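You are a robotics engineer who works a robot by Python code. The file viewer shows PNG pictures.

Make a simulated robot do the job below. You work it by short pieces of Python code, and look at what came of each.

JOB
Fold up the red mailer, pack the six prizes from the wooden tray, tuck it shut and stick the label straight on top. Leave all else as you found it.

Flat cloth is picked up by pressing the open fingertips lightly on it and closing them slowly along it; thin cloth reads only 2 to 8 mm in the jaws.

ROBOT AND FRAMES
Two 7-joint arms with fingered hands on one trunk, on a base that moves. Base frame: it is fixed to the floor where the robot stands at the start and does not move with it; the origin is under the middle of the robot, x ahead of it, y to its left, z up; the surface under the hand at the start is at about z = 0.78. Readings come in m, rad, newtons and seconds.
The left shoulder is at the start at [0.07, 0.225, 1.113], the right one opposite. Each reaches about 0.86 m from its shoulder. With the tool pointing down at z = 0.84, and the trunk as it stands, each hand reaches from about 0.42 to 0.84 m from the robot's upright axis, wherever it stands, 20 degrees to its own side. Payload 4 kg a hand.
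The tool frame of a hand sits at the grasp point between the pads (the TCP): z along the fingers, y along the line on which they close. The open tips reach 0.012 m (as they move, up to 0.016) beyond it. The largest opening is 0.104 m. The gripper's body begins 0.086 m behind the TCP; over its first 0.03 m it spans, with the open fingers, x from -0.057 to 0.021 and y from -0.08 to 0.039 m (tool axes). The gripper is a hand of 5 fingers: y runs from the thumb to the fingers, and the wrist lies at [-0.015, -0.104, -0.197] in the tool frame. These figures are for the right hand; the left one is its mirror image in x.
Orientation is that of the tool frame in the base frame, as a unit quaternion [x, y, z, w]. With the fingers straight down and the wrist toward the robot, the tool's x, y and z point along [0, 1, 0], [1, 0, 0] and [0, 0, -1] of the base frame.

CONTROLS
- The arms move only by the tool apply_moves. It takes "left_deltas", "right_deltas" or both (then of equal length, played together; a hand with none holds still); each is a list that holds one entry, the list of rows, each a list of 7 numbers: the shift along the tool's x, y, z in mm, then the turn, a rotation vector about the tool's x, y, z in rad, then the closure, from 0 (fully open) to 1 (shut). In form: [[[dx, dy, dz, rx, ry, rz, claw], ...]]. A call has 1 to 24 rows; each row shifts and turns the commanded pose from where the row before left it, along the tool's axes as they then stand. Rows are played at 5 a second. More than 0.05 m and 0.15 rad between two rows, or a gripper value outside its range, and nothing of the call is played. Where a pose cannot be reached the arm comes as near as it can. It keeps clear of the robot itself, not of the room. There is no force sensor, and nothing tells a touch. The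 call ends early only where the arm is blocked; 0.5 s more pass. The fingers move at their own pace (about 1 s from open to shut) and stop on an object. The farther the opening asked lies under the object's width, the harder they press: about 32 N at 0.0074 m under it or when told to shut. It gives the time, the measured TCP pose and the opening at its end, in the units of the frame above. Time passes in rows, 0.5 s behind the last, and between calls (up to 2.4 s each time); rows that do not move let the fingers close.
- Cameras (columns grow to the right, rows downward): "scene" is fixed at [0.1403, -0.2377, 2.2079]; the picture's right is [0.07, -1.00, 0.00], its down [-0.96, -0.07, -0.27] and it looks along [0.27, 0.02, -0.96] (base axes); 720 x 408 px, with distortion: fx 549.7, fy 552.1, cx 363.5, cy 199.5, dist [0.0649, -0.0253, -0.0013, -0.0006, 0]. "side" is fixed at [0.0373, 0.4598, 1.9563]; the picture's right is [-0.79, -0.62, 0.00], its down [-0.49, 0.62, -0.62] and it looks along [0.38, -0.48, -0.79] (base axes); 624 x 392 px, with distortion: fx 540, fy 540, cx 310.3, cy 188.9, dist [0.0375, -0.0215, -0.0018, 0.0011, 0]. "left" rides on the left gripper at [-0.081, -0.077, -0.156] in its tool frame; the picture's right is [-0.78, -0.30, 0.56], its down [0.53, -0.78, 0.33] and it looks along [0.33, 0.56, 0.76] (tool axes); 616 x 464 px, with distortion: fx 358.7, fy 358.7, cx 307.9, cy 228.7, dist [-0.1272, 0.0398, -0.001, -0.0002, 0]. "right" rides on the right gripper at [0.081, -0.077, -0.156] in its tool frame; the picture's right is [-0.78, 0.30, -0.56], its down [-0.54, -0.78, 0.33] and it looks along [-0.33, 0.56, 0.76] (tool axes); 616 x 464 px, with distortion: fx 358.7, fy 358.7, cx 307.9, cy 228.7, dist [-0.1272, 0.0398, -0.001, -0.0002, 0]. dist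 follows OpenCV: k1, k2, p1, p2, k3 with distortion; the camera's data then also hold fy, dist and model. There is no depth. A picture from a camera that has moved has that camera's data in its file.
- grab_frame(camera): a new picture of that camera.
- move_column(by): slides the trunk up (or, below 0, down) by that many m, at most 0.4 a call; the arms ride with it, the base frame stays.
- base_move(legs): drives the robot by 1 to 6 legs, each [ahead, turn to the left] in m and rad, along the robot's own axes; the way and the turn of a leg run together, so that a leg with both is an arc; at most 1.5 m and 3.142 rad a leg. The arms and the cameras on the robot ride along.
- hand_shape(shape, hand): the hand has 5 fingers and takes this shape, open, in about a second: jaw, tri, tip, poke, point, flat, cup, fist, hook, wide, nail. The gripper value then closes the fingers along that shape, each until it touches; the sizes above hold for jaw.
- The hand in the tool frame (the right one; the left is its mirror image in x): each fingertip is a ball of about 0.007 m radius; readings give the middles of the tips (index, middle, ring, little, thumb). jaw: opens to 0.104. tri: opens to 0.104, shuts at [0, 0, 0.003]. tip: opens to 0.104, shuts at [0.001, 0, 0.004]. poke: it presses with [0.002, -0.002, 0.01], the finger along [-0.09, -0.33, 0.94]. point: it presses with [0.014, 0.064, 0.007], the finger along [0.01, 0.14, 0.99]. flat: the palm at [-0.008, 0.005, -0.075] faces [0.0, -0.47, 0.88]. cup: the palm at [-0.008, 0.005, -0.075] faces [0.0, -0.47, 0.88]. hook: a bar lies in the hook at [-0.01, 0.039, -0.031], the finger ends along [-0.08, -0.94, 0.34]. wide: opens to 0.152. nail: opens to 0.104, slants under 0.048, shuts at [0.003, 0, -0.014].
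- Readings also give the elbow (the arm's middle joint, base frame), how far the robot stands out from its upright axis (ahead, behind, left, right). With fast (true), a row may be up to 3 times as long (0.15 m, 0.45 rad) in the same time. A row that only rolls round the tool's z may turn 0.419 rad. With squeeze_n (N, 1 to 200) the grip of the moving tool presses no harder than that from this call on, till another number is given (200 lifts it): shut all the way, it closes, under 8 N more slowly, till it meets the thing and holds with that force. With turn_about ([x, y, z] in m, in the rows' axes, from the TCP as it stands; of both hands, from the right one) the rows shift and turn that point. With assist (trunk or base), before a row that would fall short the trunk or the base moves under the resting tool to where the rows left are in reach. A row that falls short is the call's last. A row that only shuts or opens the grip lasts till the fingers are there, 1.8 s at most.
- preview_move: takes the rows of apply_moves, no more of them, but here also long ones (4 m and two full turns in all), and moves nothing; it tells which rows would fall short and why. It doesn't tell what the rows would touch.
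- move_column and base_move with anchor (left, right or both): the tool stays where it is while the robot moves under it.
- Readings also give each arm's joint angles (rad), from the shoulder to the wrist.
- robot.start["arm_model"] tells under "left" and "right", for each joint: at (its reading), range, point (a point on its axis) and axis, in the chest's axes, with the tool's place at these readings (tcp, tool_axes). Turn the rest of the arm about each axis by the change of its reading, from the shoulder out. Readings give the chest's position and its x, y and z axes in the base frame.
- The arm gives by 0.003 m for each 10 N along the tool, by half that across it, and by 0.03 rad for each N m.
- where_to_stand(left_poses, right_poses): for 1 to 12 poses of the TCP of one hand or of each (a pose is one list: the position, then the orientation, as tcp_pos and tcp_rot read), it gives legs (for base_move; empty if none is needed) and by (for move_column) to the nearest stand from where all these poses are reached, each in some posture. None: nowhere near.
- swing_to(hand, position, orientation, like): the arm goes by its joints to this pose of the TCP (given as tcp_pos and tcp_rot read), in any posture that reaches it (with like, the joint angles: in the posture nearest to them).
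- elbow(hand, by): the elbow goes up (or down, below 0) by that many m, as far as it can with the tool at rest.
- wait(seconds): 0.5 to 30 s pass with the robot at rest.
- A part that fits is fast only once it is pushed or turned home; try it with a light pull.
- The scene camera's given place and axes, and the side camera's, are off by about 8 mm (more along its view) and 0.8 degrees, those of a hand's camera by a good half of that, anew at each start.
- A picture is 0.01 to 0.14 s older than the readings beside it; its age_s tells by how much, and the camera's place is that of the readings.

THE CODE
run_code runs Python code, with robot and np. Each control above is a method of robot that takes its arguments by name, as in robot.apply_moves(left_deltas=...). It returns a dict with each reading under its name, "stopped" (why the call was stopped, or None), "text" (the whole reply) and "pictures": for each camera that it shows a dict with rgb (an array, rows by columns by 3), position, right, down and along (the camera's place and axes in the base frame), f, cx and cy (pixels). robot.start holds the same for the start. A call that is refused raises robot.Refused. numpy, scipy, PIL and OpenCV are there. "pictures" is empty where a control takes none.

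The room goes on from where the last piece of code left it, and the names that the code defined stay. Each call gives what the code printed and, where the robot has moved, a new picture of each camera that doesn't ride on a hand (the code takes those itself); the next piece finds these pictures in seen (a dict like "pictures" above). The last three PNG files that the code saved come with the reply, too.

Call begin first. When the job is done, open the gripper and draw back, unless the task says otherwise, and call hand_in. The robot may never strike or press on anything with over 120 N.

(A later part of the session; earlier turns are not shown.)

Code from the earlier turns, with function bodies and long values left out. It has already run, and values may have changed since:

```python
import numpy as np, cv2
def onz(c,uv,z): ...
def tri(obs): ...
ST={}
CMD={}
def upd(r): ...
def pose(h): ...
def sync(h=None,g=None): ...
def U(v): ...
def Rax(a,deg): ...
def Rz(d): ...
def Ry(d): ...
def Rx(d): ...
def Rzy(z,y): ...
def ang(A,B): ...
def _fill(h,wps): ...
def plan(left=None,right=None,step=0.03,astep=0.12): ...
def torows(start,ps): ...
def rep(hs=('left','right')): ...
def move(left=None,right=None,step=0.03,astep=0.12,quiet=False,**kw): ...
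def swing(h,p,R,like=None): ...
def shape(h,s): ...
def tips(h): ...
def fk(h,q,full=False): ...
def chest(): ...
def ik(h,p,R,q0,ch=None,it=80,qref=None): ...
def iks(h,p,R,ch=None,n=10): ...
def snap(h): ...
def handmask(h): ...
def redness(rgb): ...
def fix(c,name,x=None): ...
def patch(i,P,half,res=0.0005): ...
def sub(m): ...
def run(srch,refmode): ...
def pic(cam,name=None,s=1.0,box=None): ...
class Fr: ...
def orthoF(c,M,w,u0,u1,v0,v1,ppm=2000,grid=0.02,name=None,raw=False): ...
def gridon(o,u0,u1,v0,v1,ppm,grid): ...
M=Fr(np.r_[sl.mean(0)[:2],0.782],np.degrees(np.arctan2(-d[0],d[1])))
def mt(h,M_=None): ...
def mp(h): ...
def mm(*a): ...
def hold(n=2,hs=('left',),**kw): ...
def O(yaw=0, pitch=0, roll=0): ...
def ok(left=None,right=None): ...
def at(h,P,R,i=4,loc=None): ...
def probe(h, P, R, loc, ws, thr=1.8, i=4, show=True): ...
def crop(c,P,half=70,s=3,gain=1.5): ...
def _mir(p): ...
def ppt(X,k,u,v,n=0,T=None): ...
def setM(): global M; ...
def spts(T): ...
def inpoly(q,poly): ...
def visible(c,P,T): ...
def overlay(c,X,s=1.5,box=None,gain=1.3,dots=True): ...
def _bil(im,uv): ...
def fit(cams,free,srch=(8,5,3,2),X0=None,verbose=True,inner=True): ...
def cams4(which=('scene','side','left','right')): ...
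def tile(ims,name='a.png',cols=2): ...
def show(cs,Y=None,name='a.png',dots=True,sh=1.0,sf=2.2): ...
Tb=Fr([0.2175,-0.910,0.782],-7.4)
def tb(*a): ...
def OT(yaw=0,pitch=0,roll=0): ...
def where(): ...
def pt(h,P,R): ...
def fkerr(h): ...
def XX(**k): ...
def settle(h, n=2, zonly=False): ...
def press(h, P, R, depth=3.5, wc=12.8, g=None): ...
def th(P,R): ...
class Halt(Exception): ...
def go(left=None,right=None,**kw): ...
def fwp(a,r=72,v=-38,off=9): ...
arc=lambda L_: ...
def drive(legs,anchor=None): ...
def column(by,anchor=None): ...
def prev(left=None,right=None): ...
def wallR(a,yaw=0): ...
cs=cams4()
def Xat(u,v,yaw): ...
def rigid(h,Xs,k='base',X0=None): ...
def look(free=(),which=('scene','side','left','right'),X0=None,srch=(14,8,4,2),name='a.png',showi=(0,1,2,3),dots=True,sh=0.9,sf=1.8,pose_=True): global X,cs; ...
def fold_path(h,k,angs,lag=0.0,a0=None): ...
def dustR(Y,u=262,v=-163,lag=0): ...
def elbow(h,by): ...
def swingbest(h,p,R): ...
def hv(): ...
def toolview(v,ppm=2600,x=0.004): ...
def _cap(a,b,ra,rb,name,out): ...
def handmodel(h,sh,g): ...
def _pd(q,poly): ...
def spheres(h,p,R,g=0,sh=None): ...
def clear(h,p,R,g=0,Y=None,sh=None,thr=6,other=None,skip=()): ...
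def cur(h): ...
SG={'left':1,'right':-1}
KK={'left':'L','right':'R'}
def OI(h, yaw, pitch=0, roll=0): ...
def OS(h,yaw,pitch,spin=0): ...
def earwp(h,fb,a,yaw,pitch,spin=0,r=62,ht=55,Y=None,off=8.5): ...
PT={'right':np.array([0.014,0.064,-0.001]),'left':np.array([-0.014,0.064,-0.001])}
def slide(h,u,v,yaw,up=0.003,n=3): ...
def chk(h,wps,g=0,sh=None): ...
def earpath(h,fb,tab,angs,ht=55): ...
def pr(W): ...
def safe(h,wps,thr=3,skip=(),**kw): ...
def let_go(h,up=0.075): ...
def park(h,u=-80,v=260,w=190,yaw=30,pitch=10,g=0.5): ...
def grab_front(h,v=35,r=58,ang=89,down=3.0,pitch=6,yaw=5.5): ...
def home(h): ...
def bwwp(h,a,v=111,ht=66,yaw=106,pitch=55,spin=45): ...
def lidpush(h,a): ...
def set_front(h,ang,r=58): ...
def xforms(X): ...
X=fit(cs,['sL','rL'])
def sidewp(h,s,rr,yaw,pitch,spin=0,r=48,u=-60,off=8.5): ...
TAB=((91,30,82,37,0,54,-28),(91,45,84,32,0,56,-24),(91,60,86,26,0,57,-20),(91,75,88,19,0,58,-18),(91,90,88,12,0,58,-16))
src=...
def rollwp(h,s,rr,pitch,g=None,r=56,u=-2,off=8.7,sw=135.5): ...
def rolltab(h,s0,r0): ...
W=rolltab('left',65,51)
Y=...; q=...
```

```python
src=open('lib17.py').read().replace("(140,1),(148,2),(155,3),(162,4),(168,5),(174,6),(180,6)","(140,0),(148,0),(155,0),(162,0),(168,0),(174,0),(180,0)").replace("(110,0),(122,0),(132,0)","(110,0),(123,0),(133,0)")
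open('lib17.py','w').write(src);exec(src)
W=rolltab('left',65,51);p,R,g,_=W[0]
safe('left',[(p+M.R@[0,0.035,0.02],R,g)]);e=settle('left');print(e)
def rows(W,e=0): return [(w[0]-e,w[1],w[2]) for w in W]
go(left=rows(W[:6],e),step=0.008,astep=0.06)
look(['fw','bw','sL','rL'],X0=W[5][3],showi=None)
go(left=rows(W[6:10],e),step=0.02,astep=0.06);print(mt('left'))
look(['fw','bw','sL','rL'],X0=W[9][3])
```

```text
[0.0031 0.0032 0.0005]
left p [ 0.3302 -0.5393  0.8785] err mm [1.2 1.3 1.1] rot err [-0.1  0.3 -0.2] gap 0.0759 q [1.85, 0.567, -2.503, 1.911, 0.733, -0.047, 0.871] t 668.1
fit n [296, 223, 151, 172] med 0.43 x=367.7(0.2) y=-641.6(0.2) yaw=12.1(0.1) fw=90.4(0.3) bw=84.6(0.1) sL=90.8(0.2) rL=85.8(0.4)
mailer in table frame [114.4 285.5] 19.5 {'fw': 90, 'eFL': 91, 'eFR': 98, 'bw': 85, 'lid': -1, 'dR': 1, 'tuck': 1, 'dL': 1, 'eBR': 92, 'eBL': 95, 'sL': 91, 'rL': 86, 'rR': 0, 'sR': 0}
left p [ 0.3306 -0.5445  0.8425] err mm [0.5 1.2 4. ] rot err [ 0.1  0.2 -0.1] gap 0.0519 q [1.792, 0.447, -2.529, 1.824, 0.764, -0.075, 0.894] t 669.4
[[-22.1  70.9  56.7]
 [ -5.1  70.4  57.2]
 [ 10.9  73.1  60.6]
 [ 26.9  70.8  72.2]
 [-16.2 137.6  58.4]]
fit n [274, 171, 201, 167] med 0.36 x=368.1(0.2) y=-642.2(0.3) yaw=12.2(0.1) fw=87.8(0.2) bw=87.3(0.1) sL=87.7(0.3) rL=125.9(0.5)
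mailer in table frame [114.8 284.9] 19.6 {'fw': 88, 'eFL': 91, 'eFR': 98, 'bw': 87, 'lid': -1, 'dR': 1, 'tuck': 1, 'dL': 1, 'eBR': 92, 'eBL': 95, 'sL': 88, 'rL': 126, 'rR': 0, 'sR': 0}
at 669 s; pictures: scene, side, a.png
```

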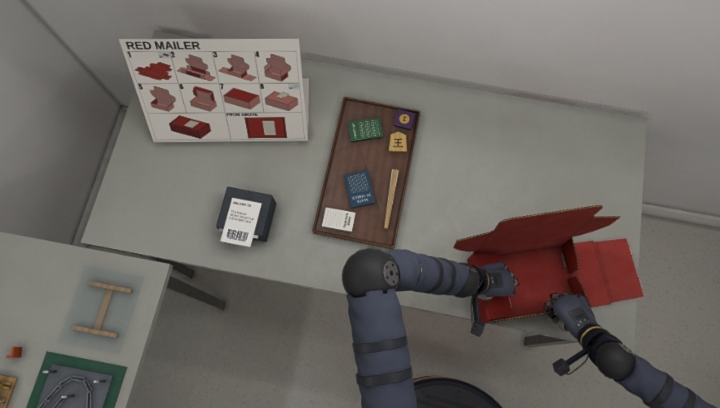

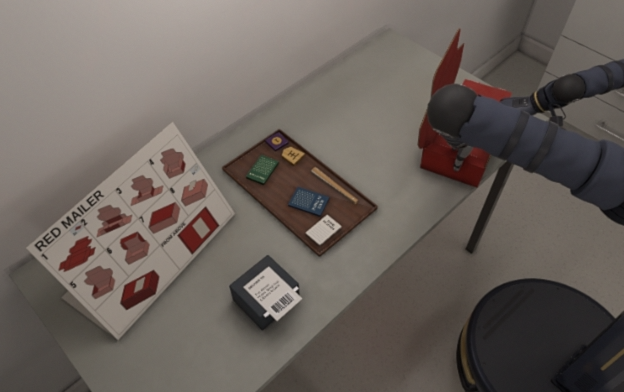

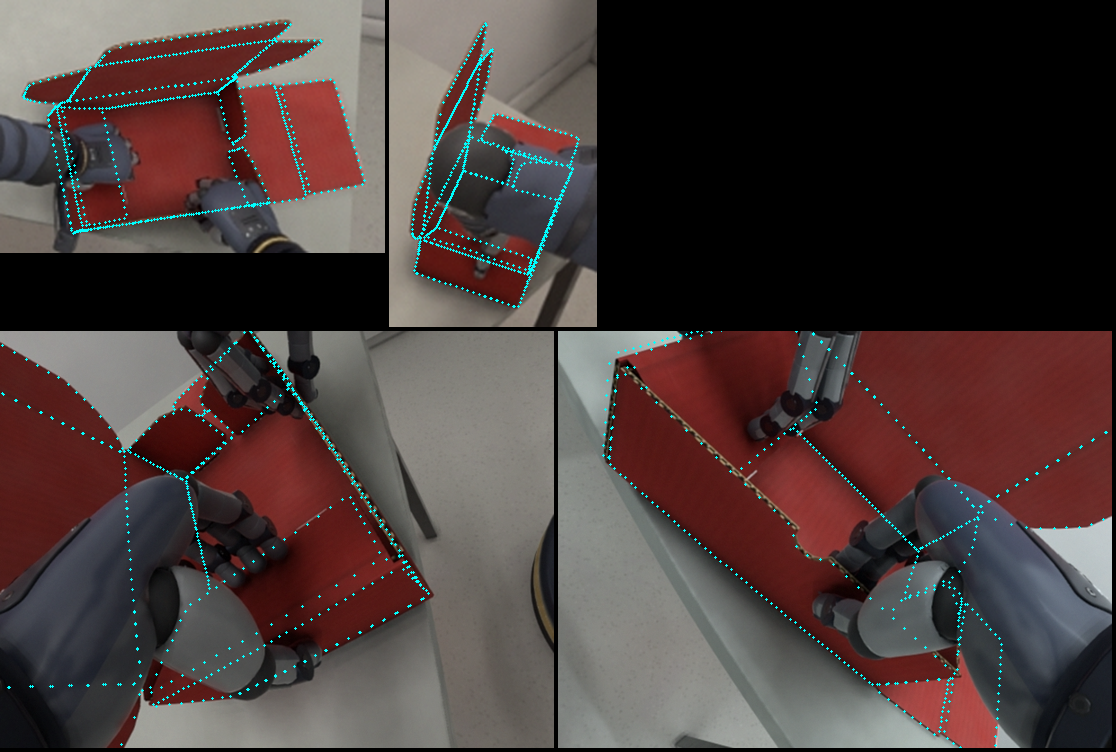

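```python
go(left=rows(W[10:14],e),step=0.02,astep=0.06,squeeze_n=30);print(mt('left'))
look(['sL','rL'],X0=W[13][3],showi=None)
go(left=rows(W[14:],e),step=0.02,astep=0.06);print(mt('left'))
go(left=[(None,None,1.0)]);hold(3);print(mt('left'),ST['left_finger_gap'])
look(['fw','bw','sL','rL'],X0=W[-1][3],showi=(2,3))
```

```text
left p [ 0.3284 -0.5356  0.8211] err mm [ 0.4 -0.   3.1] rot err [ 0.2  0.1 -0.2] gap 0.0341 q [1.723, 0.485, -2.505, 1.803, 0.724, -0.087, 0.864] t 670.7
[[-22.1  89.5  35.5]
 [ -6.2  89.4  35.3]
 [ 10.6  90.4  39. ]
 [ 26.2  90.   50.8]
 [-16.3 135.6  37. ]]
fit n [269, 221, 164, 163] med 0.68 x=368.4(0.2) y=-641.5(0.3) yaw=11.9(0.1) sL=90.5(0.3) rL=152.8(0.6)
mailer in table frame [115.1 285.7] 19.3 {'fw': 85, 'eFL': 91, 'eFR': 98, 'bw': 85, 'lid': -1, 'dR': 1, 'tuck': 1, 'dL': 1, 'eBR': 92, 'eBL': 95, 'sL': 90, 'rL': 153, 'rR': 0, 'sR': 0}
left p [ 0.3269 -0.5301  0.8193] err mm [ 0.7 -2.8  7.8] rot err [-0.4  0.1 -0.5] gap 0.0206 q [1.714, 0.51, -2.503, 1.805, 0.71, -0.077, 0.852] t 672.7
[[-23.9 100.7  34.3]
 [ -6.7 100.6  34.1]
 [  9.1 100.5  37.5]
 [ 25.7 104.5  48.8]
 [-18.7 133.5  35. ]]
left p [ 0.3271 -0.5296  0.8203] err mm [ 0.9 -2.3  8.8] rot err [-0.4  0.1 -0.5] gap 0.0192 q [1.714, 0.511, -2.503, 1.806, 0.709, -0.075, 0.852] t 673.4
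[[-22.8 101.7  35.3]
 [ -5.1 101.8  34.3]
 [ 11.1 101.6  38.2]
 [ 26.7 105.   49.2]
 [-17.5 132.9  36.5]] 0.019
fit n [300, 240, 171, 201] med 0.43 x=367.7(0.2) y=-642.1(0.3) yaw=12.2(0.1) fw=87.7(0.3) bw=87.4(0.1) sL=89.7(0.3) rL=185.7(0.5)
mailer in table frame [114.5 285. ] 19.6 {'fw': 88, 'eFL': 91, 'eFR': 98, 'bw': 87, 'lid': -1, 'dR': 1, 'tuck': 1, 'dL': 1, 'eBR': 92, 'eBL': 95, 'sL': 90, 'rL': 186, 'rR': 0, 'sR': 0}
at 675 s; pictures: scene, side, a.png
```

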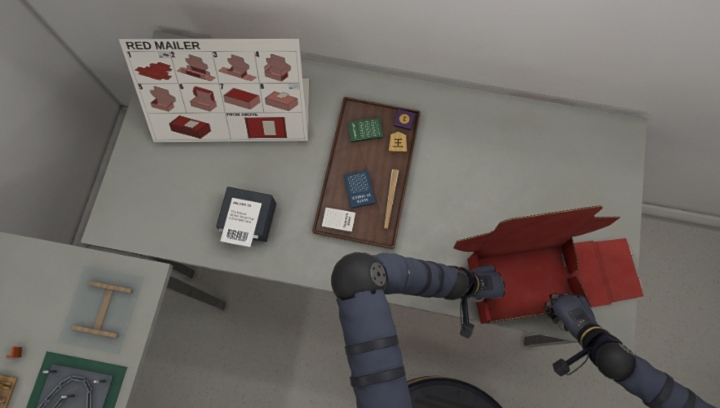

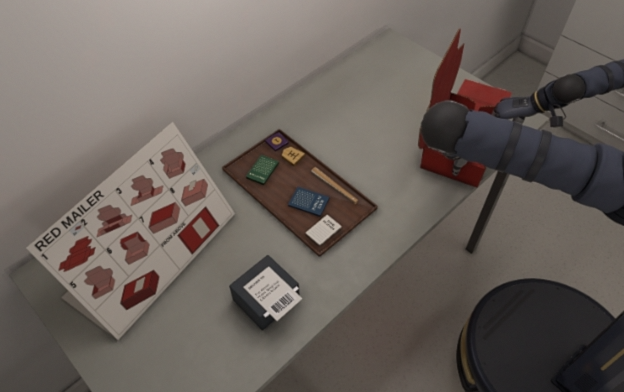

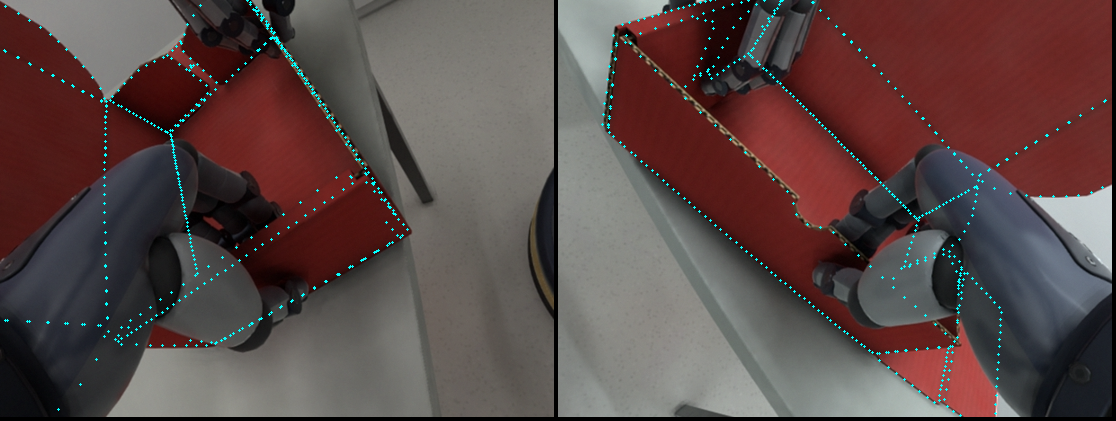

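```python
for dz in(0.005,0.005,0.003):
    go(left=[(CMD['left'][0]+[0,0,dz],None)]*3,step=0.003);print(mt('left')[[0,1,4]].ravel(),ST['left_finger_gap'])
    if ST['left_finger_gap']<0.012: break
cs=cams4();tile([np.clip(c['rgb']*1.6,0,255).astype(np.uint8) for c in cs[2:]])
```

```text
left p [ 0.3272 -0.5262  0.817 ] err mm [1.  1.1 0.5] rot err [ 0.1  0.2 -0.2] gap 0.0116 q [1.717, 0.511, -2.512, 1.81, 0.712, -0.082, 0.853] t 678.2
[-21.5 112.2  31.7  -3.1 110.8  32.5 -15.  130.6  35.6] 0.0116
at 678 s; pictures: scene, side, a.png
```

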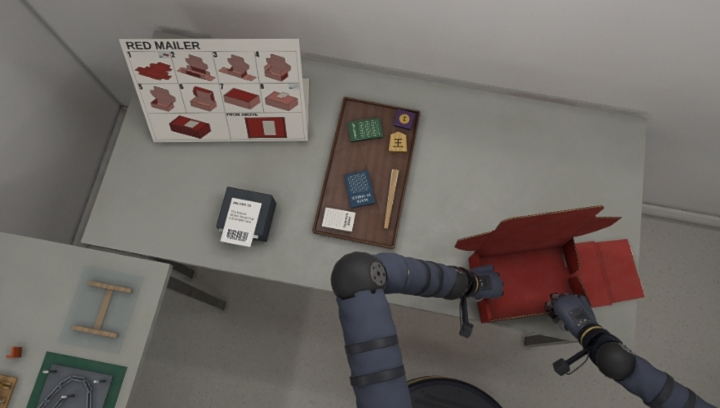

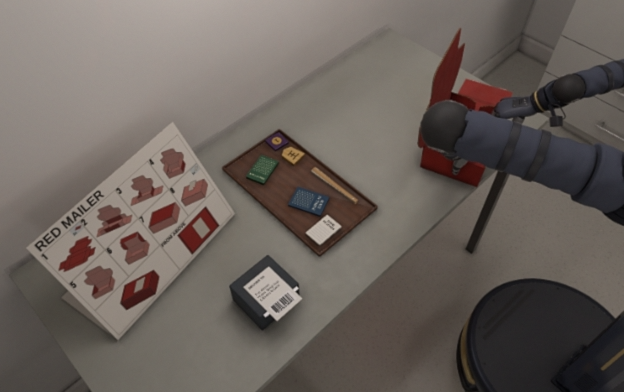

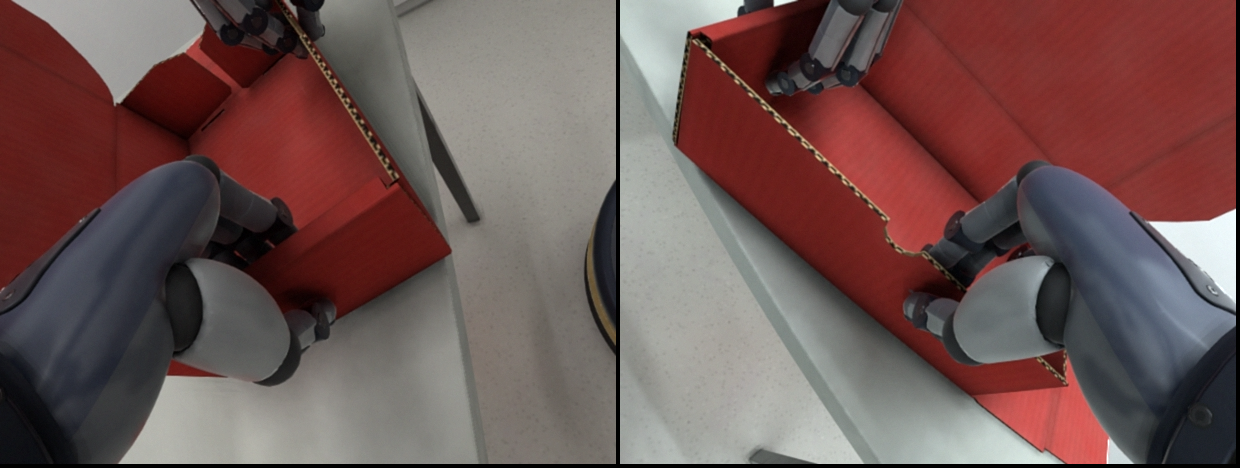

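```python
go(left=[(CMD['left'][0]-[0,0,0.003],None)]*3,step=0.003,quiet=True);print(ST['left_finger_gap'])
go(left=[(CMD['left'][0]+[0,0,0.003],None)]*2,step=0.003,quiet=True)
go(left=[(None,None,0.6)],quiet=True);hold(2)
go(left=[(CMD['left'][0]+[0,0,0.09],None)],quiet=True)
safe('left',[(mm(-70,230,180),OI('left',45,10),0.5)])
look(['fw','bw','sL','rL'],X0=XX(sL=90,rL=180),showi=None)
tile([np.clip(c['rgb']*1.6,0,255).astype(np.uint8) for c in cs[2:]])
```

```text
0.0099
left hand would fall short: row 1 (row 1: joint 4 at its end (1 is at the shoulder); short by 0.026 m and 0.157 rad; the last pose is in reach with the trunk moved by 0.1 m; with assist the robot looks for a place from which the rows are in reach)
left fingertips at the last pose, as now bent (base frame): [[0.272, -0.451, 0.964], [0.282, -0.438, 0.965], [0.291, -0.423, 0.969], [0.299, -0.41, 0.981], [0.229, -0.416, 0.956]]
Traceback (most recent call last):
  File "code90", line 6, in <module>
    safe('left',[(mm(-70,230,180),OI('left',45,10),0.5)])
    ~~~~^^^^^^^^^^^^^^^^^^^^^^^^^^^^^^^^^^^^^^^^^^^^^^^^^
Halt: preview
at 683 s; pictures: scene, side
```

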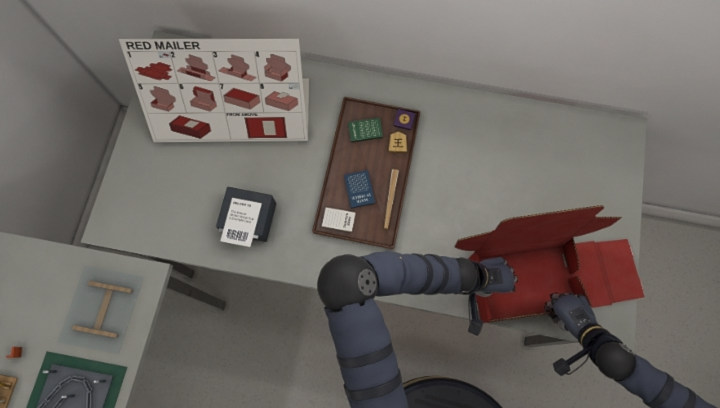

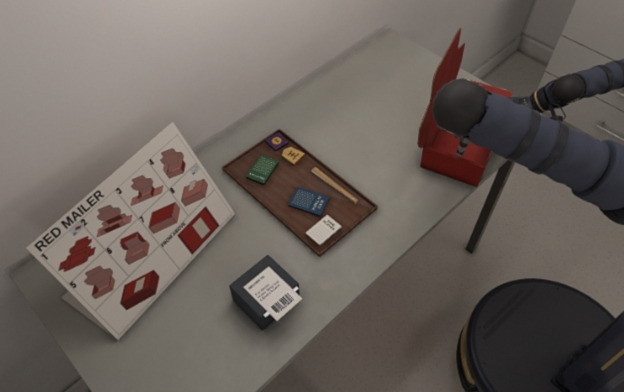

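```python
X.update(sL=90,rL=180,eFL=90,eBL=90)
safe('left',[(mm(0,280,170),OI('left',55,10),0.5)])
look(['fw','bw','sL','rL'],showi=(2,3),name='b.png',dots=False)
X.update(sL=90,rL=180)
slide('right',125,295,-12,n=5)
let_go('right');safe('right',[(mm(-10,-260,170),OI('right',40,10),0.5)])
look(['fw','bw','lid','eFR','eBR'],showi=(0,3))
```

```text
fit n [313, 246, 291, 209] med 0.37 x=367.0(0.2) y=-643.8(0.2) yaw=11.8(0.1) fw=88.5(0.3) bw=87.1(0.1) sL=90.4(0.2) rL=177.4(0.4)
mailer in table frame [113.9 283.2] 19.2 {'fw': 88, 'eFL': 90, 'eFR': 98, 'bw': 87, 'lid': -1, 'dR': 1, 'tuck': 1, 'dL': 1, 'eBR': 92, 'eBL': 90, 'sL': 90, 'rL': 177, 'rR': 0, 'sR': 0}
fit n [387, 281, 318, 223] med 0.39 x=376.6(0.2) y=-624.3(0.1) yaw=-14.2(0.1) fw=87.8(0.3) bw=86.3(0.5) lid=-0.5(0.6)
mailer in table frame [121.  303.9] -6.8 {'fw': 88, 'eFL': 90, 'eFR': 98, 'bw': 86, 'lid': 0, 'dR': 1, 'tuck': 1, 'dL': 1, 'eBR': 92, 'eBL': 90, 'sL': 90, 'rL': 180, 'rR': 0, 'sR': 0}
fit n [431, 353, 342, 245] med 0.42 x=378.0(0.2) y=-624.8(0.1) yaw=-14.2(0.1) fw=88.2(0.4) bw=87.0(0.3) lid=-1.2(0.5) eFR=97.8(0.7) eBR=91.0(0.7)
mailer in table frame [122.4 303.5] -6.8 {'fw': 88, 'eFL': 90, 'eFR': 98, 'bw': 87, 'lid': -1, 'dR': 1, 'tuck': 1, 'dL': 1, 'eBR': 91, 'eBL': 90, 'sL': 90, 'rL': 180, 'rR': 0, 'sR': 0}
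at 695 s; pictures: scene, side, b.png, a.png
```

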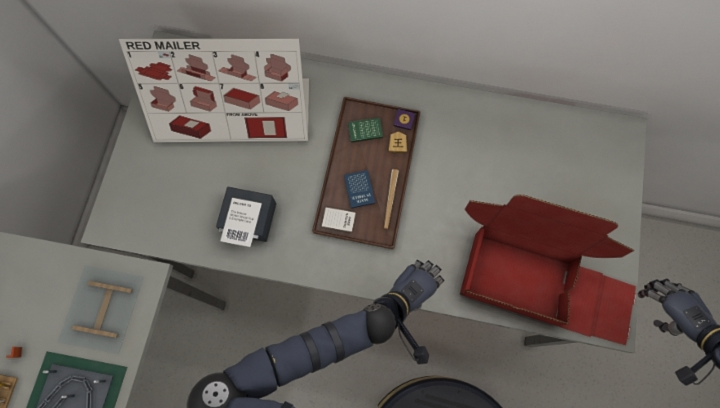

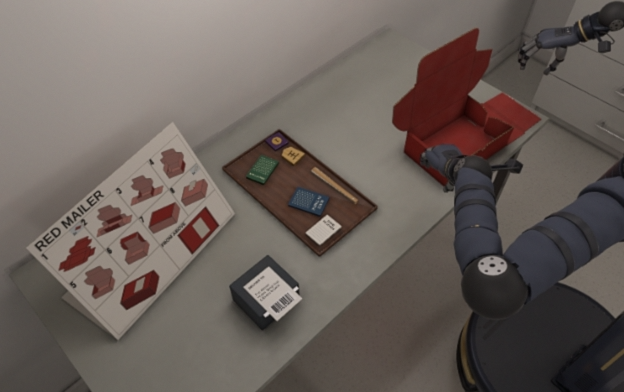

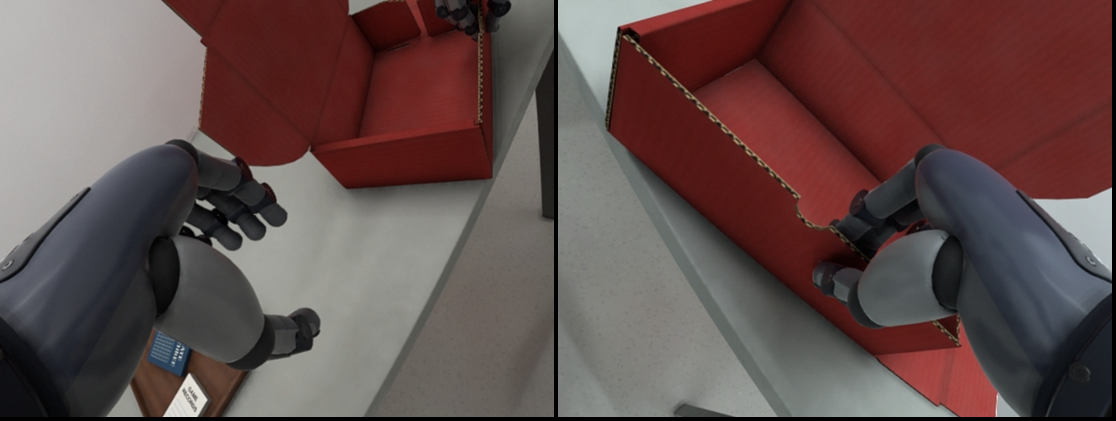

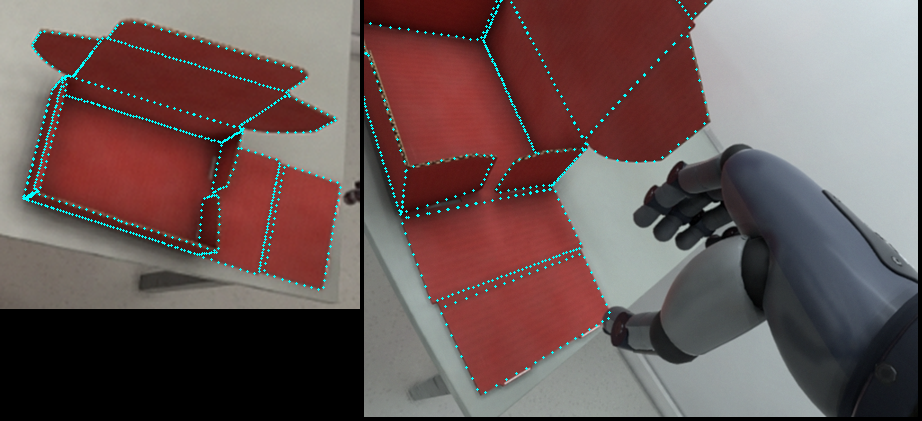

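```python
grab_front('left',ang=87.5)
look(['fw'],showi=None)
slide('left',115,292,-21)
shape('right','point')
def earin(a): 
    Y=XX(eFR=a);P=ppt(Y,'eFR',-81.5-55,-(123+55),8.5);R=OI('right',70,5);return at('right',P,R,loc=PT['right']),R,Y
W=[earin(a) for a in(115,100,78)];chk('right',W)
safe('right',[(W[0][0]+[0,0,0.07],W[0][1]),W[0][:2]])
go(right=[W[2][:2]]*3,step=0.004,quiet=True);go(right=[W[0][:2],(W[0][0]+[0,0,0.07],W[0][1])],step=0.01,quiet=True)
safe('right',[(mm(-40,-250,170),OI('right',40,30))])
look(['fw','bw','lid','eFR','eBR'],X0=XX(eFR=92),showi=(0,3))
for v in(230,262,293): print(v,np.round(Tb.inv(ppt(X,'iR',-77,-v))*1000))
```

```text
fit n [320, 258, 130, 158] med 0.43 x=386.8(0.2) y=-611.2(0.2) yaw=-4.8(0.1) fw=87.8(0.4)
mailer in table frame [129.4 318.1] 2.6 {'fw': 88, 'eFL': 90, 'eFR': 98, 'bw': 87, 'lid': -1, 'dR': 1, 'tuck': 1, 'dL': 1, 'eBR': 91, 'eBL': 90, 'sL': 90, 'rL': 180, 'rR': 0, 'sR': 0}
fit n [396, 279, 213, 228] med 0.38 x=376.6(0.2) y=-628.2(0.1) yaw=-20.5(0.1) fw=88.1(0.2) bw=86.6(0.3) lid=-0.9(0.5)
mailer in table frame [121.5 300. ] -13.1 {'fw': 88, 'eFL': 90, 'eFR': 98, 'bw': 87, 'lid': -1, 'dR': 1, 'tuck': 1, 'dL': 1, 'eBR': 91, 'eBL': 90, 'sL': 90, 'rL': 180, 'rR': 0, 'sR': 0}
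right point [[0.0143, 0.0672, -0.0025], [-0.0105, -0.007, -0.0542], [-0.0247, -0.0091, -0.0578], [-0.0371, -0.0095, -0.0621], [0.0188, 0.033, -0.0268]] 0.0001
idx2/eFR:-4 idxT/eFR:-1 thbT/eFR:2 | q4 1.91 err 0.000 margin 0.60
idx2/eFR:-3 idxT/eFR:-1 | q4 1.89 err 0.000 margin 0.62
idx2/eFR:-3 idxT/eFR:-1 | q4 1.89 err 0.000 margin 0.63
UNSAFE (16, 17, 'thbT/eFR:-6') (16, 17, 'thbT/eFR:-6') (16, 17, 'thbT/eFR:-6')
Traceback (most recent call last):
  File "code92", line 9, in <module>
    safe('right',[(W[0][0]+[0,0,0.07],W[0][1]),W[0][:2]])
    ~~~~^^^^^^^^^^^^^^^^^^^^^^^^^^^^^^^^^^^^^^^^^^^^^^^^^
Halt: clearance
at 710 s; pictures: scene, side
```

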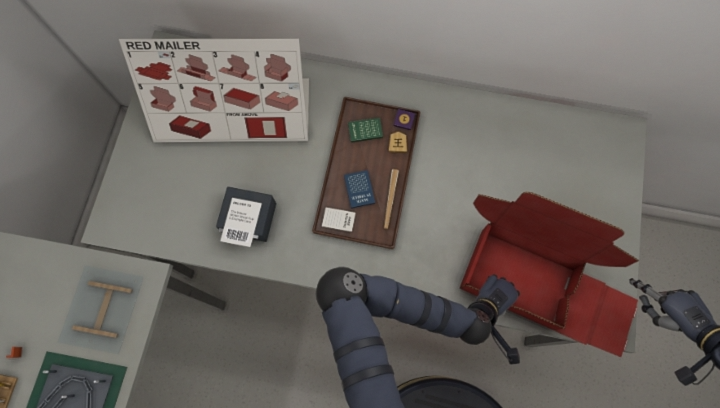

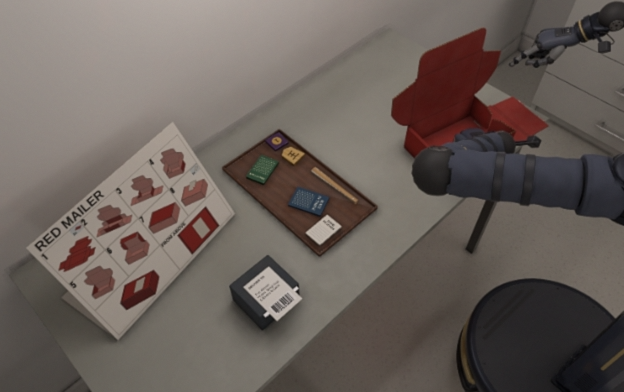

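```python
slide('left',116,292,-21)
def earin(a): 
    Y=XX(eFR=a);P=ppt(Y,'eFR',-81.5-66,-(123+50),8.5);R=OI('right',70,-4);return at('right',P,R,loc=PT['right']),R,Y
W=[earin(a) for a in(115,100,76)];chk('right',W)
safe('right',[(W[0][0]+[0,0,0.07],W[0][1]),W[0][:2]],thr=1)
go(right=[W[2][:2]]*3,step=0.004,quiet=True);go(right=[W[0][:2],(W[0][0]+[0,0,0.07],W[0][1])],step=0.01,quiet=True)
safe('right',[(mm(-40,-250,170),OI('right',40,30))])
look(['fw','bw','lid','eFR','eBR'],X0=XX(eFR=92),showi=(0,3))
for v in(230,262,293): print(v,np.round(Tb.inv(ppt(X,'iR',-77,-v))*1000))
```

```text
fit n [379, 268, 207, 205] med 0.37 x=368.2(0.2) y=-635.2(0.1) yaw=-29.4(0.1) fw=88.2(0.2) bw=86.4(0.3) lid=-0.5(0.5)
mailer in table frame [114.  291.9] -22.0 {'fw': 88, 'eFL': 90, 'eFR': 98, 'bw': 86, 'lid': -1, 'dR': 1, 'tuck': 1, 'dL': 1, 'eBR': 91, 'eBL': 90, 'sL': 90, 'rL': 180, 'rR': 0, 'sR': 0}
idxT/eFR:0 idx2/eFR:1 | q4 2.09 err 0.000 margin 0.42
idxT/eFR:1 idx2/eFR:2 | q4 2.09 err 0.000 margin 0.43
idxT/eFR:1 idx2/eFR:2 | q4 2.09 err 0.000 margin 0.42
fit n [389, 266, 226, 285] med 0.42 x=367.7(0.2) y=-635.1(0.2) yaw=-29.5(0.1) fw=88.6(0.2) bw=86.1(0.4) lid=-0.4(0.5) eFR=85.3(1.0) eBR=89.7(0.5)
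mailer in table frame [113.6 292. ] -22.1 {'fw': 89, 'eFL': 90, 'eFR': 85, 'bw': 86, 'lid': 0, 'dR': 1, 'tuck': 1, 'dL': 1, 'eBR': 90, 'eBL': 90, 'sL': 90, 'rL': 180, 'rR': 0, 'sR': 0}
230 [-44. 108.   2.]
262 [-56.  78.   2.]
293 [-68.  49.   2.]
at 723 s; pictures: scene, side, a.png
```

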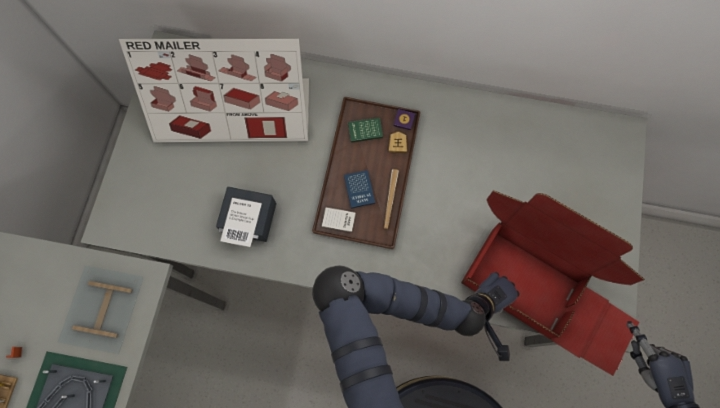

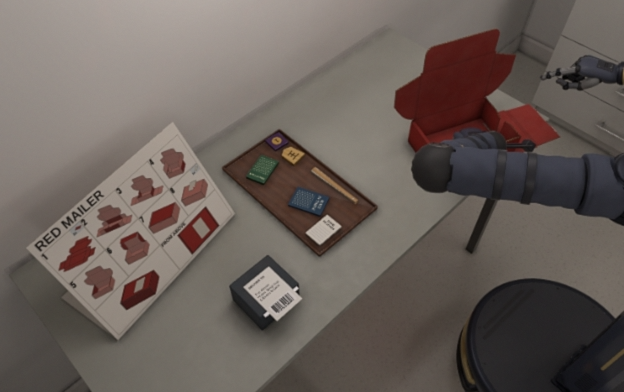

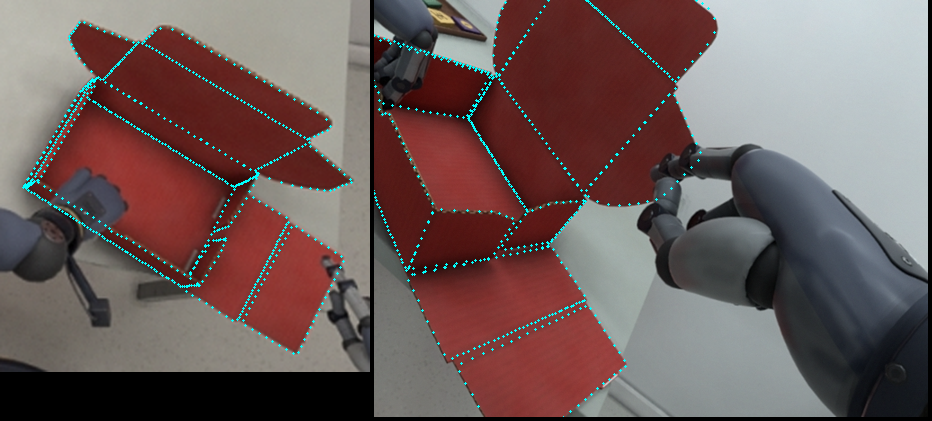

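```python
TAB=((-3,0,30,68,0,55,-60,14),(0,0,30,68,0,55,-60,12),(8,0,30,68,0,55,-60,10),(20,0,32,67,0,54,-60),(35,0,37,64,0,53,-58),(48,0,42,61,0,52,-57),(60,0,48,58,0,52,-55),(70,0,56,52,0,52,-50),(80,0,66,47,0,52,-44),(90,0,74,43,0,52,-38),(90,20,80,40,0,52,-32))
W=[sidewp('right',*a) for a in TAB];chk('right',W[::2]);p,R,_=W[0]
pre=p-M.R@Rz(30)@[0.05,0,0]
safe('right',[(mm(-140,-340,110),OI('right',30,55)),(pre+[0,0,0.06],R),(pre,R)]);go(right=[(p,R)],step=0.01);print(mt('right')[0])
go(right=pr(W[1:6]),step=0.008,astep=0.06)
look(['fw','bw','sR','rR'],X0=W[5][2],showi=None)
assert X['sR']>35
W=[sidewp('right',*a) for a in TAB]
go(right=pr(W[6:]),step=0.008,astep=0.06)
look(['fw','bw','sR','rR'],X0=XX(sR=93,rR=12),showi=(0,1,2,3))
```

```text
idx2/iR:-2 idxT/iR:-1 | q4 1.14 err 0.000 margin 0.23
idx2/iR:-4 idxT/iR:-4 | q4 1.32 err 0.000 margin 0.30
idx2/iR:-1 idxT/iR:-1 | q4 1.68 err 0.000 margin 0.40
idxT/iR:-1 idx2/iR:3 | q4 1.91 err 0.000 margin 0.39
idxT/iR:-1 | q4 1.98 err 0.001 margin 0.10
idxT/iR:0 | q4 1.89 err 0.076 margin 0.01
right p [ 0.1632 -0.8527  0.6991] err mm [ 2.5  0.5 -3.2] rot err [ 0.   0.2 -0.1] gap 0.0 q [-0.054, 0.686, -1.187, 1.131, -2.046, -1.447, 2.82] t 726.9
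[ -58.  -266.3  -26. ]
right p [ 0.1802 -0.8246  0.8236] err mm [-0.2 -0.4 -1.4] rot err [ 0.2 -0.  -0.1] gap 0.096 q [-0.052, 1.094, -1.169, 1.817, -1.953, -1.096, 2.627] t 730.8
fit n [414, 235, 200, 183] med 0.41 x=368.8(0.2) y=-635.0(0.2) yaw=-29.2(0.1) fw=88.1(0.2) bw=86.2(0.1) sR=40.8(0.5) rR=16.8(0.9)
mailer in table frame [114.7 292.2] -21.8 {'fw': 88, 'eFL': 90, 'eFR': 85, 'bw': 86, 'lid': 0, 'dR': 1, 'tuck': 1, 'dL': 1, 'eBR': 90, 'eBL': 90, 'sL': 90, 'rL': 180, 'rR': 17, 'sR': 41}
right hand would fall short: row 5 (row 5: joint 3, 7 at its end (1 is at the shoulder); short by 0.015 m and 0.087 rad; another posture of the arm reaches the last pose; with assist the robot looks for a place from which the rows are in reach)
right fingertips at the last pose, as now bent (base frame): [[0.286, -0.72, 0.92], [0.247, -0.805, 0.919], [0.255, -0.818, 0.921], [0.262, -0.829, 0.925], [0.256, -0.749, 0.92]]
Traceback (most recent call last):
  File "code94", line 10, in <module>
    go(right=pr(W[6:]),step=0.008,astep=0.06)
    ~~^^^^^^^^^^^^^^^^^^^^^^^^^^^^^^^^^^^^^^^
Halt: preview
at 731 s; pictures: scene, side
```

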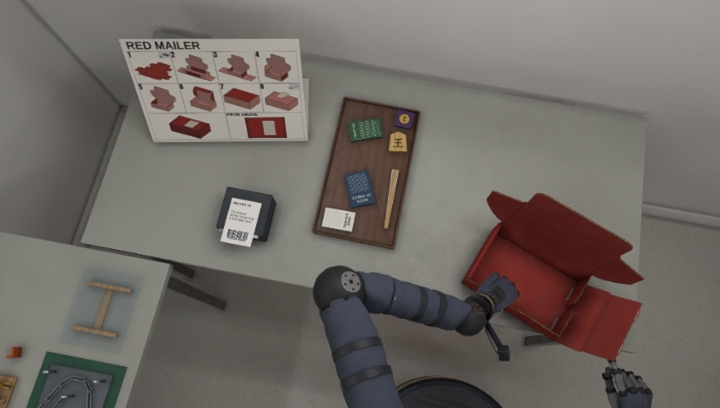

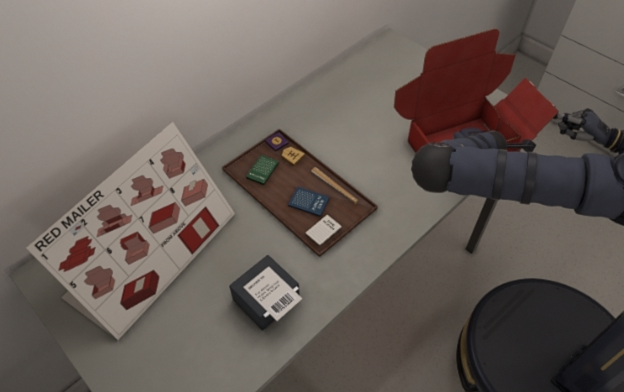

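```python
TAB2=((58,10,46,58,0,52,-55),(70,6,52,55,0,52,-52),(80,4,56,52,0,52,-50),(90,2,60,50,0,52,-48))
W=[sidewp('right',*a) for a in TAB2];chk('right',W)
go(right=pr(W),step=0.008,astep=0.06)
look(['fw','bw','sR','rR'],X0=XX(sR=86,rR=12),showi=None)
W=[sidewp('right',*a) for a in((75,0,55,53,0,52,-50),(60,0,50,56,0,52,-52),(45,0,46,58,0,52,-55))]
go(right=pr(W),step=0.01,quiet=True)
go(right=[(CMD['right'][0]+M.R@[-0.02,-0.06,0.03],None)],quiet=True)
look(['fw','bw','sR','rR'],X0=XX(sR=58,rR=2),srch=(25,14,8,4,2),showi=(0,3))
safe('right',[(CMD['right'][0]+Tb.R@[0.03,-0.12,0.1],None)]);rep(['right'])
```

```text
idxT/iR:-1 idx2/iR:4 | q4 1.93 err 0.000 margin 0.44
idxT/iR:-1 idx2/iR:6 | q4 1.98 err 0.000 margin 0.40
idxT/iR:0 | q4 2.02 err 0.000 margin 0.40
idxT/iR:0 | q4 2.03 err 0.000 margin 0.37
right p [ 0.2365 -0.76    0.8728] err mm [ 2.   0.5 -0.8] rot err [-0.  -0.1 -0.3] gap 0.0 q [0.206, 1.175, -1.141, 2.025, -1.915, -0.527, 2.691] t 733.9
fit n [434, 298, 241, 262] med 0.45 x=368.5(0.2) y=-635.4(0.2) yaw=-29.2(0.1) fw=88.3(0.3) bw=86.2(0.1) sR=94.5(0.2) rR=-3.0(0.5)
mailer in table frame [114.4 291.8] -21.8 {'fw': 88, 'eFL': 90, 'eFR': 85, 'bw': 86, 'lid': 0, 'dR': 1, 'tuck': 1, 'dL': 1, 'eBR': 90, 'eBL': 90, 'sL': 90, 'rL': 180, 'rR': -3, 'sR': 94}
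fit n [412, 240, 203, 276] med 0.39 x=368.9(0.2) y=-634.8(0.2) yaw=-29.2(0.1) fw=88.4(0.3) bw=86.2(0.1) sR=48.2(0.5) rR=6.0(1.2)
mailer in table frame [114.7 292.4] -21.8 {'fw': 88, 'eFL': 90, 'eFR': 85, 'bw': 86, 'lid': 0, 'dR': 1, 'tuck': 1, 'dL': 1, 'eBR': 90, 'eBL': 90, 'sL': 90, 'rL': 180, 'rR': 6, 'sR': 48}
right hand would fall short: row 1 (row 1: joint 1, 7 at its end (1 is at the shoulder); short by 0.011 m and 0.0 rad; another posture of the arm reaches the last pose; with assist the robot looks for a place from which the rows are in reach)
right fingertips at the last pose, as now bent (base frame): [[0.176, -0.975, 1.003], [0.101, -1.022, 0.974], [0.1, -1.038, 0.974], [0.099, -1.051, 0.976], [0.136, -0.983, 0.99]]
Traceback (most recent call last):
  File "code95", line 10, in <module>
    safe('right',[(CMD['right'][0]+Tb.R@[0.03,-0.12,0.1],None)]);rep(['right'])
    ~~~~^^^^^^^^^^^^^^^^^^^^^^^^^^^^^^^^^^^^^^^^^^^^^^^^^^^^^^^^
Halt: preview
at 738 s; pictures: scene, side, a.png
```

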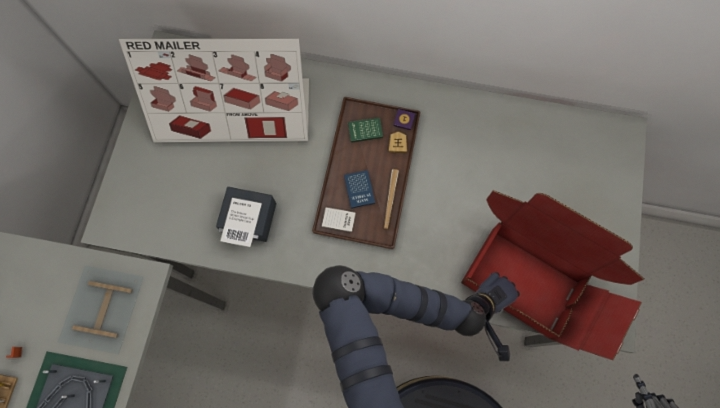

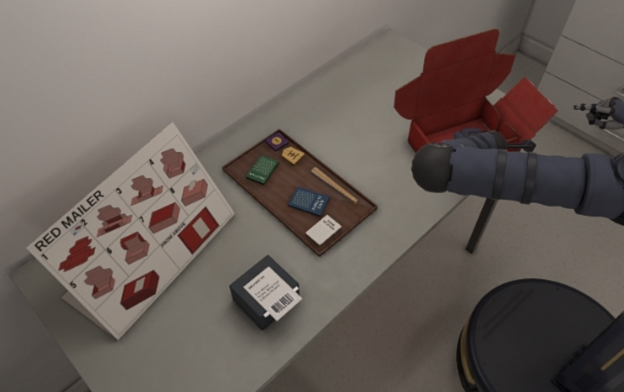

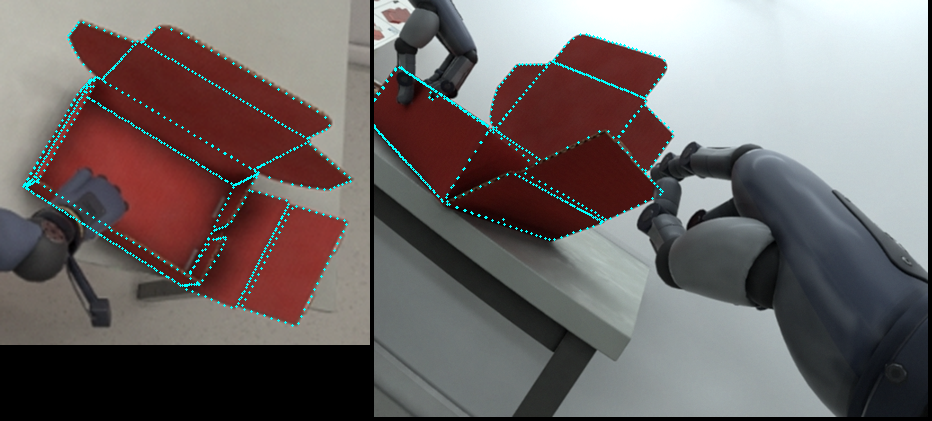

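```python
for d,Rr in(([0.06,-0.16,0.03],OT(25,45)),([0.03,-0.16,0.0],None),([0.08,-0.14,0.0],OT(10,50))):
    w=[(CMD['right'][0]+Tb.R@d,Rr)]
    if ok(right=w): safe('right',w);break
rep(['right']);print(Tb.inv(CMD['right'][0]))
p=tb(60,-230,230);R=OT(35,30)
print([(np.round(o[0],2),round(o[1],2)) for o in iks('right',p,R)])
swing('right',p,R,like=[0.7,1.4,-1.2,1.8,1.2,-0.3,0.0])
TAB=((38,0,60,62,0,55,-35),(50,3,62,60,0,55,-35),(65,3,68,54,0,54,-35),(80,3,74,48,0,53,-33),(91,3,78,43,0,53,-31),(91,18,80,40,0,53,-30),(91,30,82,37,0,54,-28),(91,45,84,32,0,56,-24),(91,60,86,26,0,57,-20),(91,75,88,19,0,58,-18),(91,90,88,12,0,58,-16))
W=[sidewp('right',*a) for a in TAB];chk('right',W[::2]);print(prev(right=pr(W)))
```

```text
right hand would fall short: row 1 (row 1: joint 3, 7 at its end (1 is at the shoulder); short by 0.079 m and 0.105 rad; another posture of the arm reaches the last pose; with assist the robot looks for a place from which the rows are in reach)
right fingertips at the last pose, as now bent (base frame): [[0.211, -1.015, 0.924], [0.132, -1.064, 0.915], [0.131, -1.08, 0.916], [0.131, -1.093, 0.92], [0.17, -1.023, 0.921]]
right hand would fall short: row 1 (row 1: joint 3, 7 at its end (1 is at the shoulder); short by 0.06 m and 0.0 rad; another posture of the arm reaches the last pose; with assist the robot looks for a place from which the rows are in reach)
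right fingertips at the last pose, as now bent (base frame): [[0.171, -1.014, 0.903], [0.096, -1.062, 0.874], [0.094, -1.078, 0.874], [0.094, -1.091, 0.876], [0.131, -1.022, 0.89]]
right p [ 0.1978 -1.0235  0.8493] err mm [ 3.   1.6 -2. ] rot err [ 0.2 -0.  -0.3] gap 0.0 q [0.002, 1.442, -1.094, 1.728, -1.731, -0.993, 2.955] t 740.0
[-0.0077 -0.1171  0.0693]
[(array([ 0.87,  1.58, -1.19,  1.29, -0.19,  0.92,  1.49]), np.float64(0.99)), (array([ 0.36,  1.58, -0.69,  1.29, -0.18,  0.91,  1.48]), np.float64(0.99)), (array([-0.23,  1.41,  0.15,  1.29, -0.53,  0.98,  1.69]), np.float64(0.92)), (array([ 0.14,  0.95,  0.47,  1.29,  1.83, -1.38, -1.12]), np.float64(0.63))]
right p [ 0.2474 -1.145   1.0117] err mm [ 0.   0.8 -0.3] rot err [ 0.1 -0.1 -0.2] gap 0.0 q [-0.534, 1.909, -0.271, 1.297, 0.553, 0.974, 1.04] t 743.6
idxT/iR:-1 idx2/iR:0 | q4 1.51 err 0.000 margin 1.01
idxT/iR:-1 idx2/iR:5 | q4 1.77 err 0.000 margin 0.74
idxT/iR:-1 | q4 1.86 err 0.000 margin 0.65
idxT/iR:0 | q4 1.86 err 0.000 margin 0.65
idxT/iR:0 | q4 1.84 err 0.000 margin 0.68
idxT/iR:0 | q4 1.82 err 0.000 margin 0.53
every row is in reach
right fingertips at the last pose, as now bent (base frame): [[0.324, -0.682, 0.875], [0.303, -0.763, 0.916], [0.314, -0.774, 0.921], [0.324, -0.781, 0.926], [0.302, -0.711, 0.895]]
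at 744 s; pictures: scene, side
```

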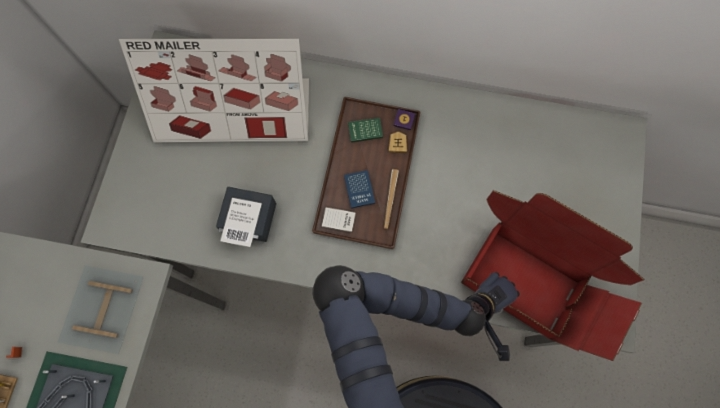

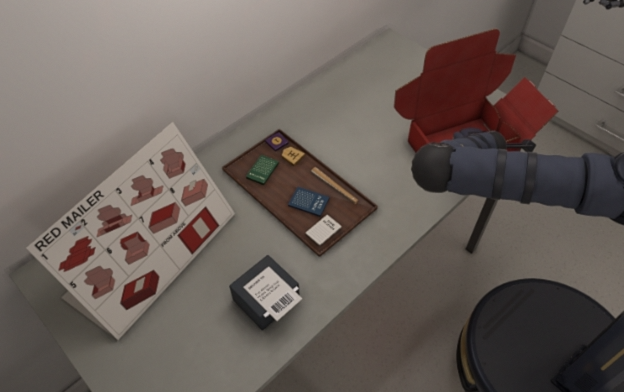

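```python
p,R,_=W[0]
safe('right',[(p+M.R@[-0.03,-0.07,0.02],R),(p,R)])
go(right=pr(W),step=0.008,astep=0.06)
look(['fw','bw','sR','rR'],X0=XX(sR=91,rR=85),showi=(0,2))
W=[sidewp('right',*a) for a in((91,70,88,19,0,58,-18),(90,45,86,28,0,58,-20),(80,35,84,37,0,58,-24),(65,30,84,45,0,58,-24),(55,30,84,50,0,58,-24))]
go(right=pr(W),step=0.01,astep=0.08,quiet=True)
go(right=[(CMD['right'][0]+M.R@[0,-0.05,0.03],None)],quiet=True)
shape('right','jaw')
look(['fw','bw','sR','rR'],X0=XX(sR=65,rR=51),showi=(0,3),name='b.png')
```

```text
right p [ 0.3044 -0.7417  0.8613] err mm [ 0.  -0.1 -0.8] rot err [ 0.4 -0.2 -0.2] gap 0.0 q [1.628, 0.834, -2.3, 1.815, -0.431, 0.152, 1.73] t 754.7
fit n [349, 255, 173, 231] med 0.49 x=368.9(0.2) y=-635.1(0.2) yaw=-29.8(0.1) fw=92.9(0.4) bw=86.3(0.1) sR=91.1(0.2) rR=87.3(0.4)
mailer in table frame [114.7 292.1] -22.4 {'fw': 93, 'eFL': 90, 'eFR': 85, 'bw': 86, 'lid': 0, 'dR': 1, 'tuck': 1, 'dL': 1, 'eBR': 90, 'eBL': 90, 'sL': 90, 'rL': 180, 'rR': 87, 'sR': 91}
right jaw [[0.0058, 0.0579, 0.0031], [-0.0107, 0.0548, 0.0035], [-0.0273, 0.0498, 0.0017], [-0.0424, 0.0483, -0.0149], [0.001, -0.0561, 0.0025]] 0.0986
fit n [417, 319, 212, 201] med 0.50 x=368.9(0.2) y=-634.8(0.2) yaw=-29.6(0.1) fw=88.5(0.3) bw=86.3(0.1) sR=65.4(0.4) rR=46.4(0.8)
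mailer in table frame [114.7 292.4] -22.2 {'fw': 89, 'eFL': 90, 'eFR': 85, 'bw': 86, 'lid': 0, 'dR': 1, 'tuck': 1, 'dL': 1, 'eBR': 90, 'eBL': 90, 'sL': 90, 'rL': 180, 'rR': 46, 'sR': 65}
at 760 s; pictures: scene, side, a.png, b.png
```

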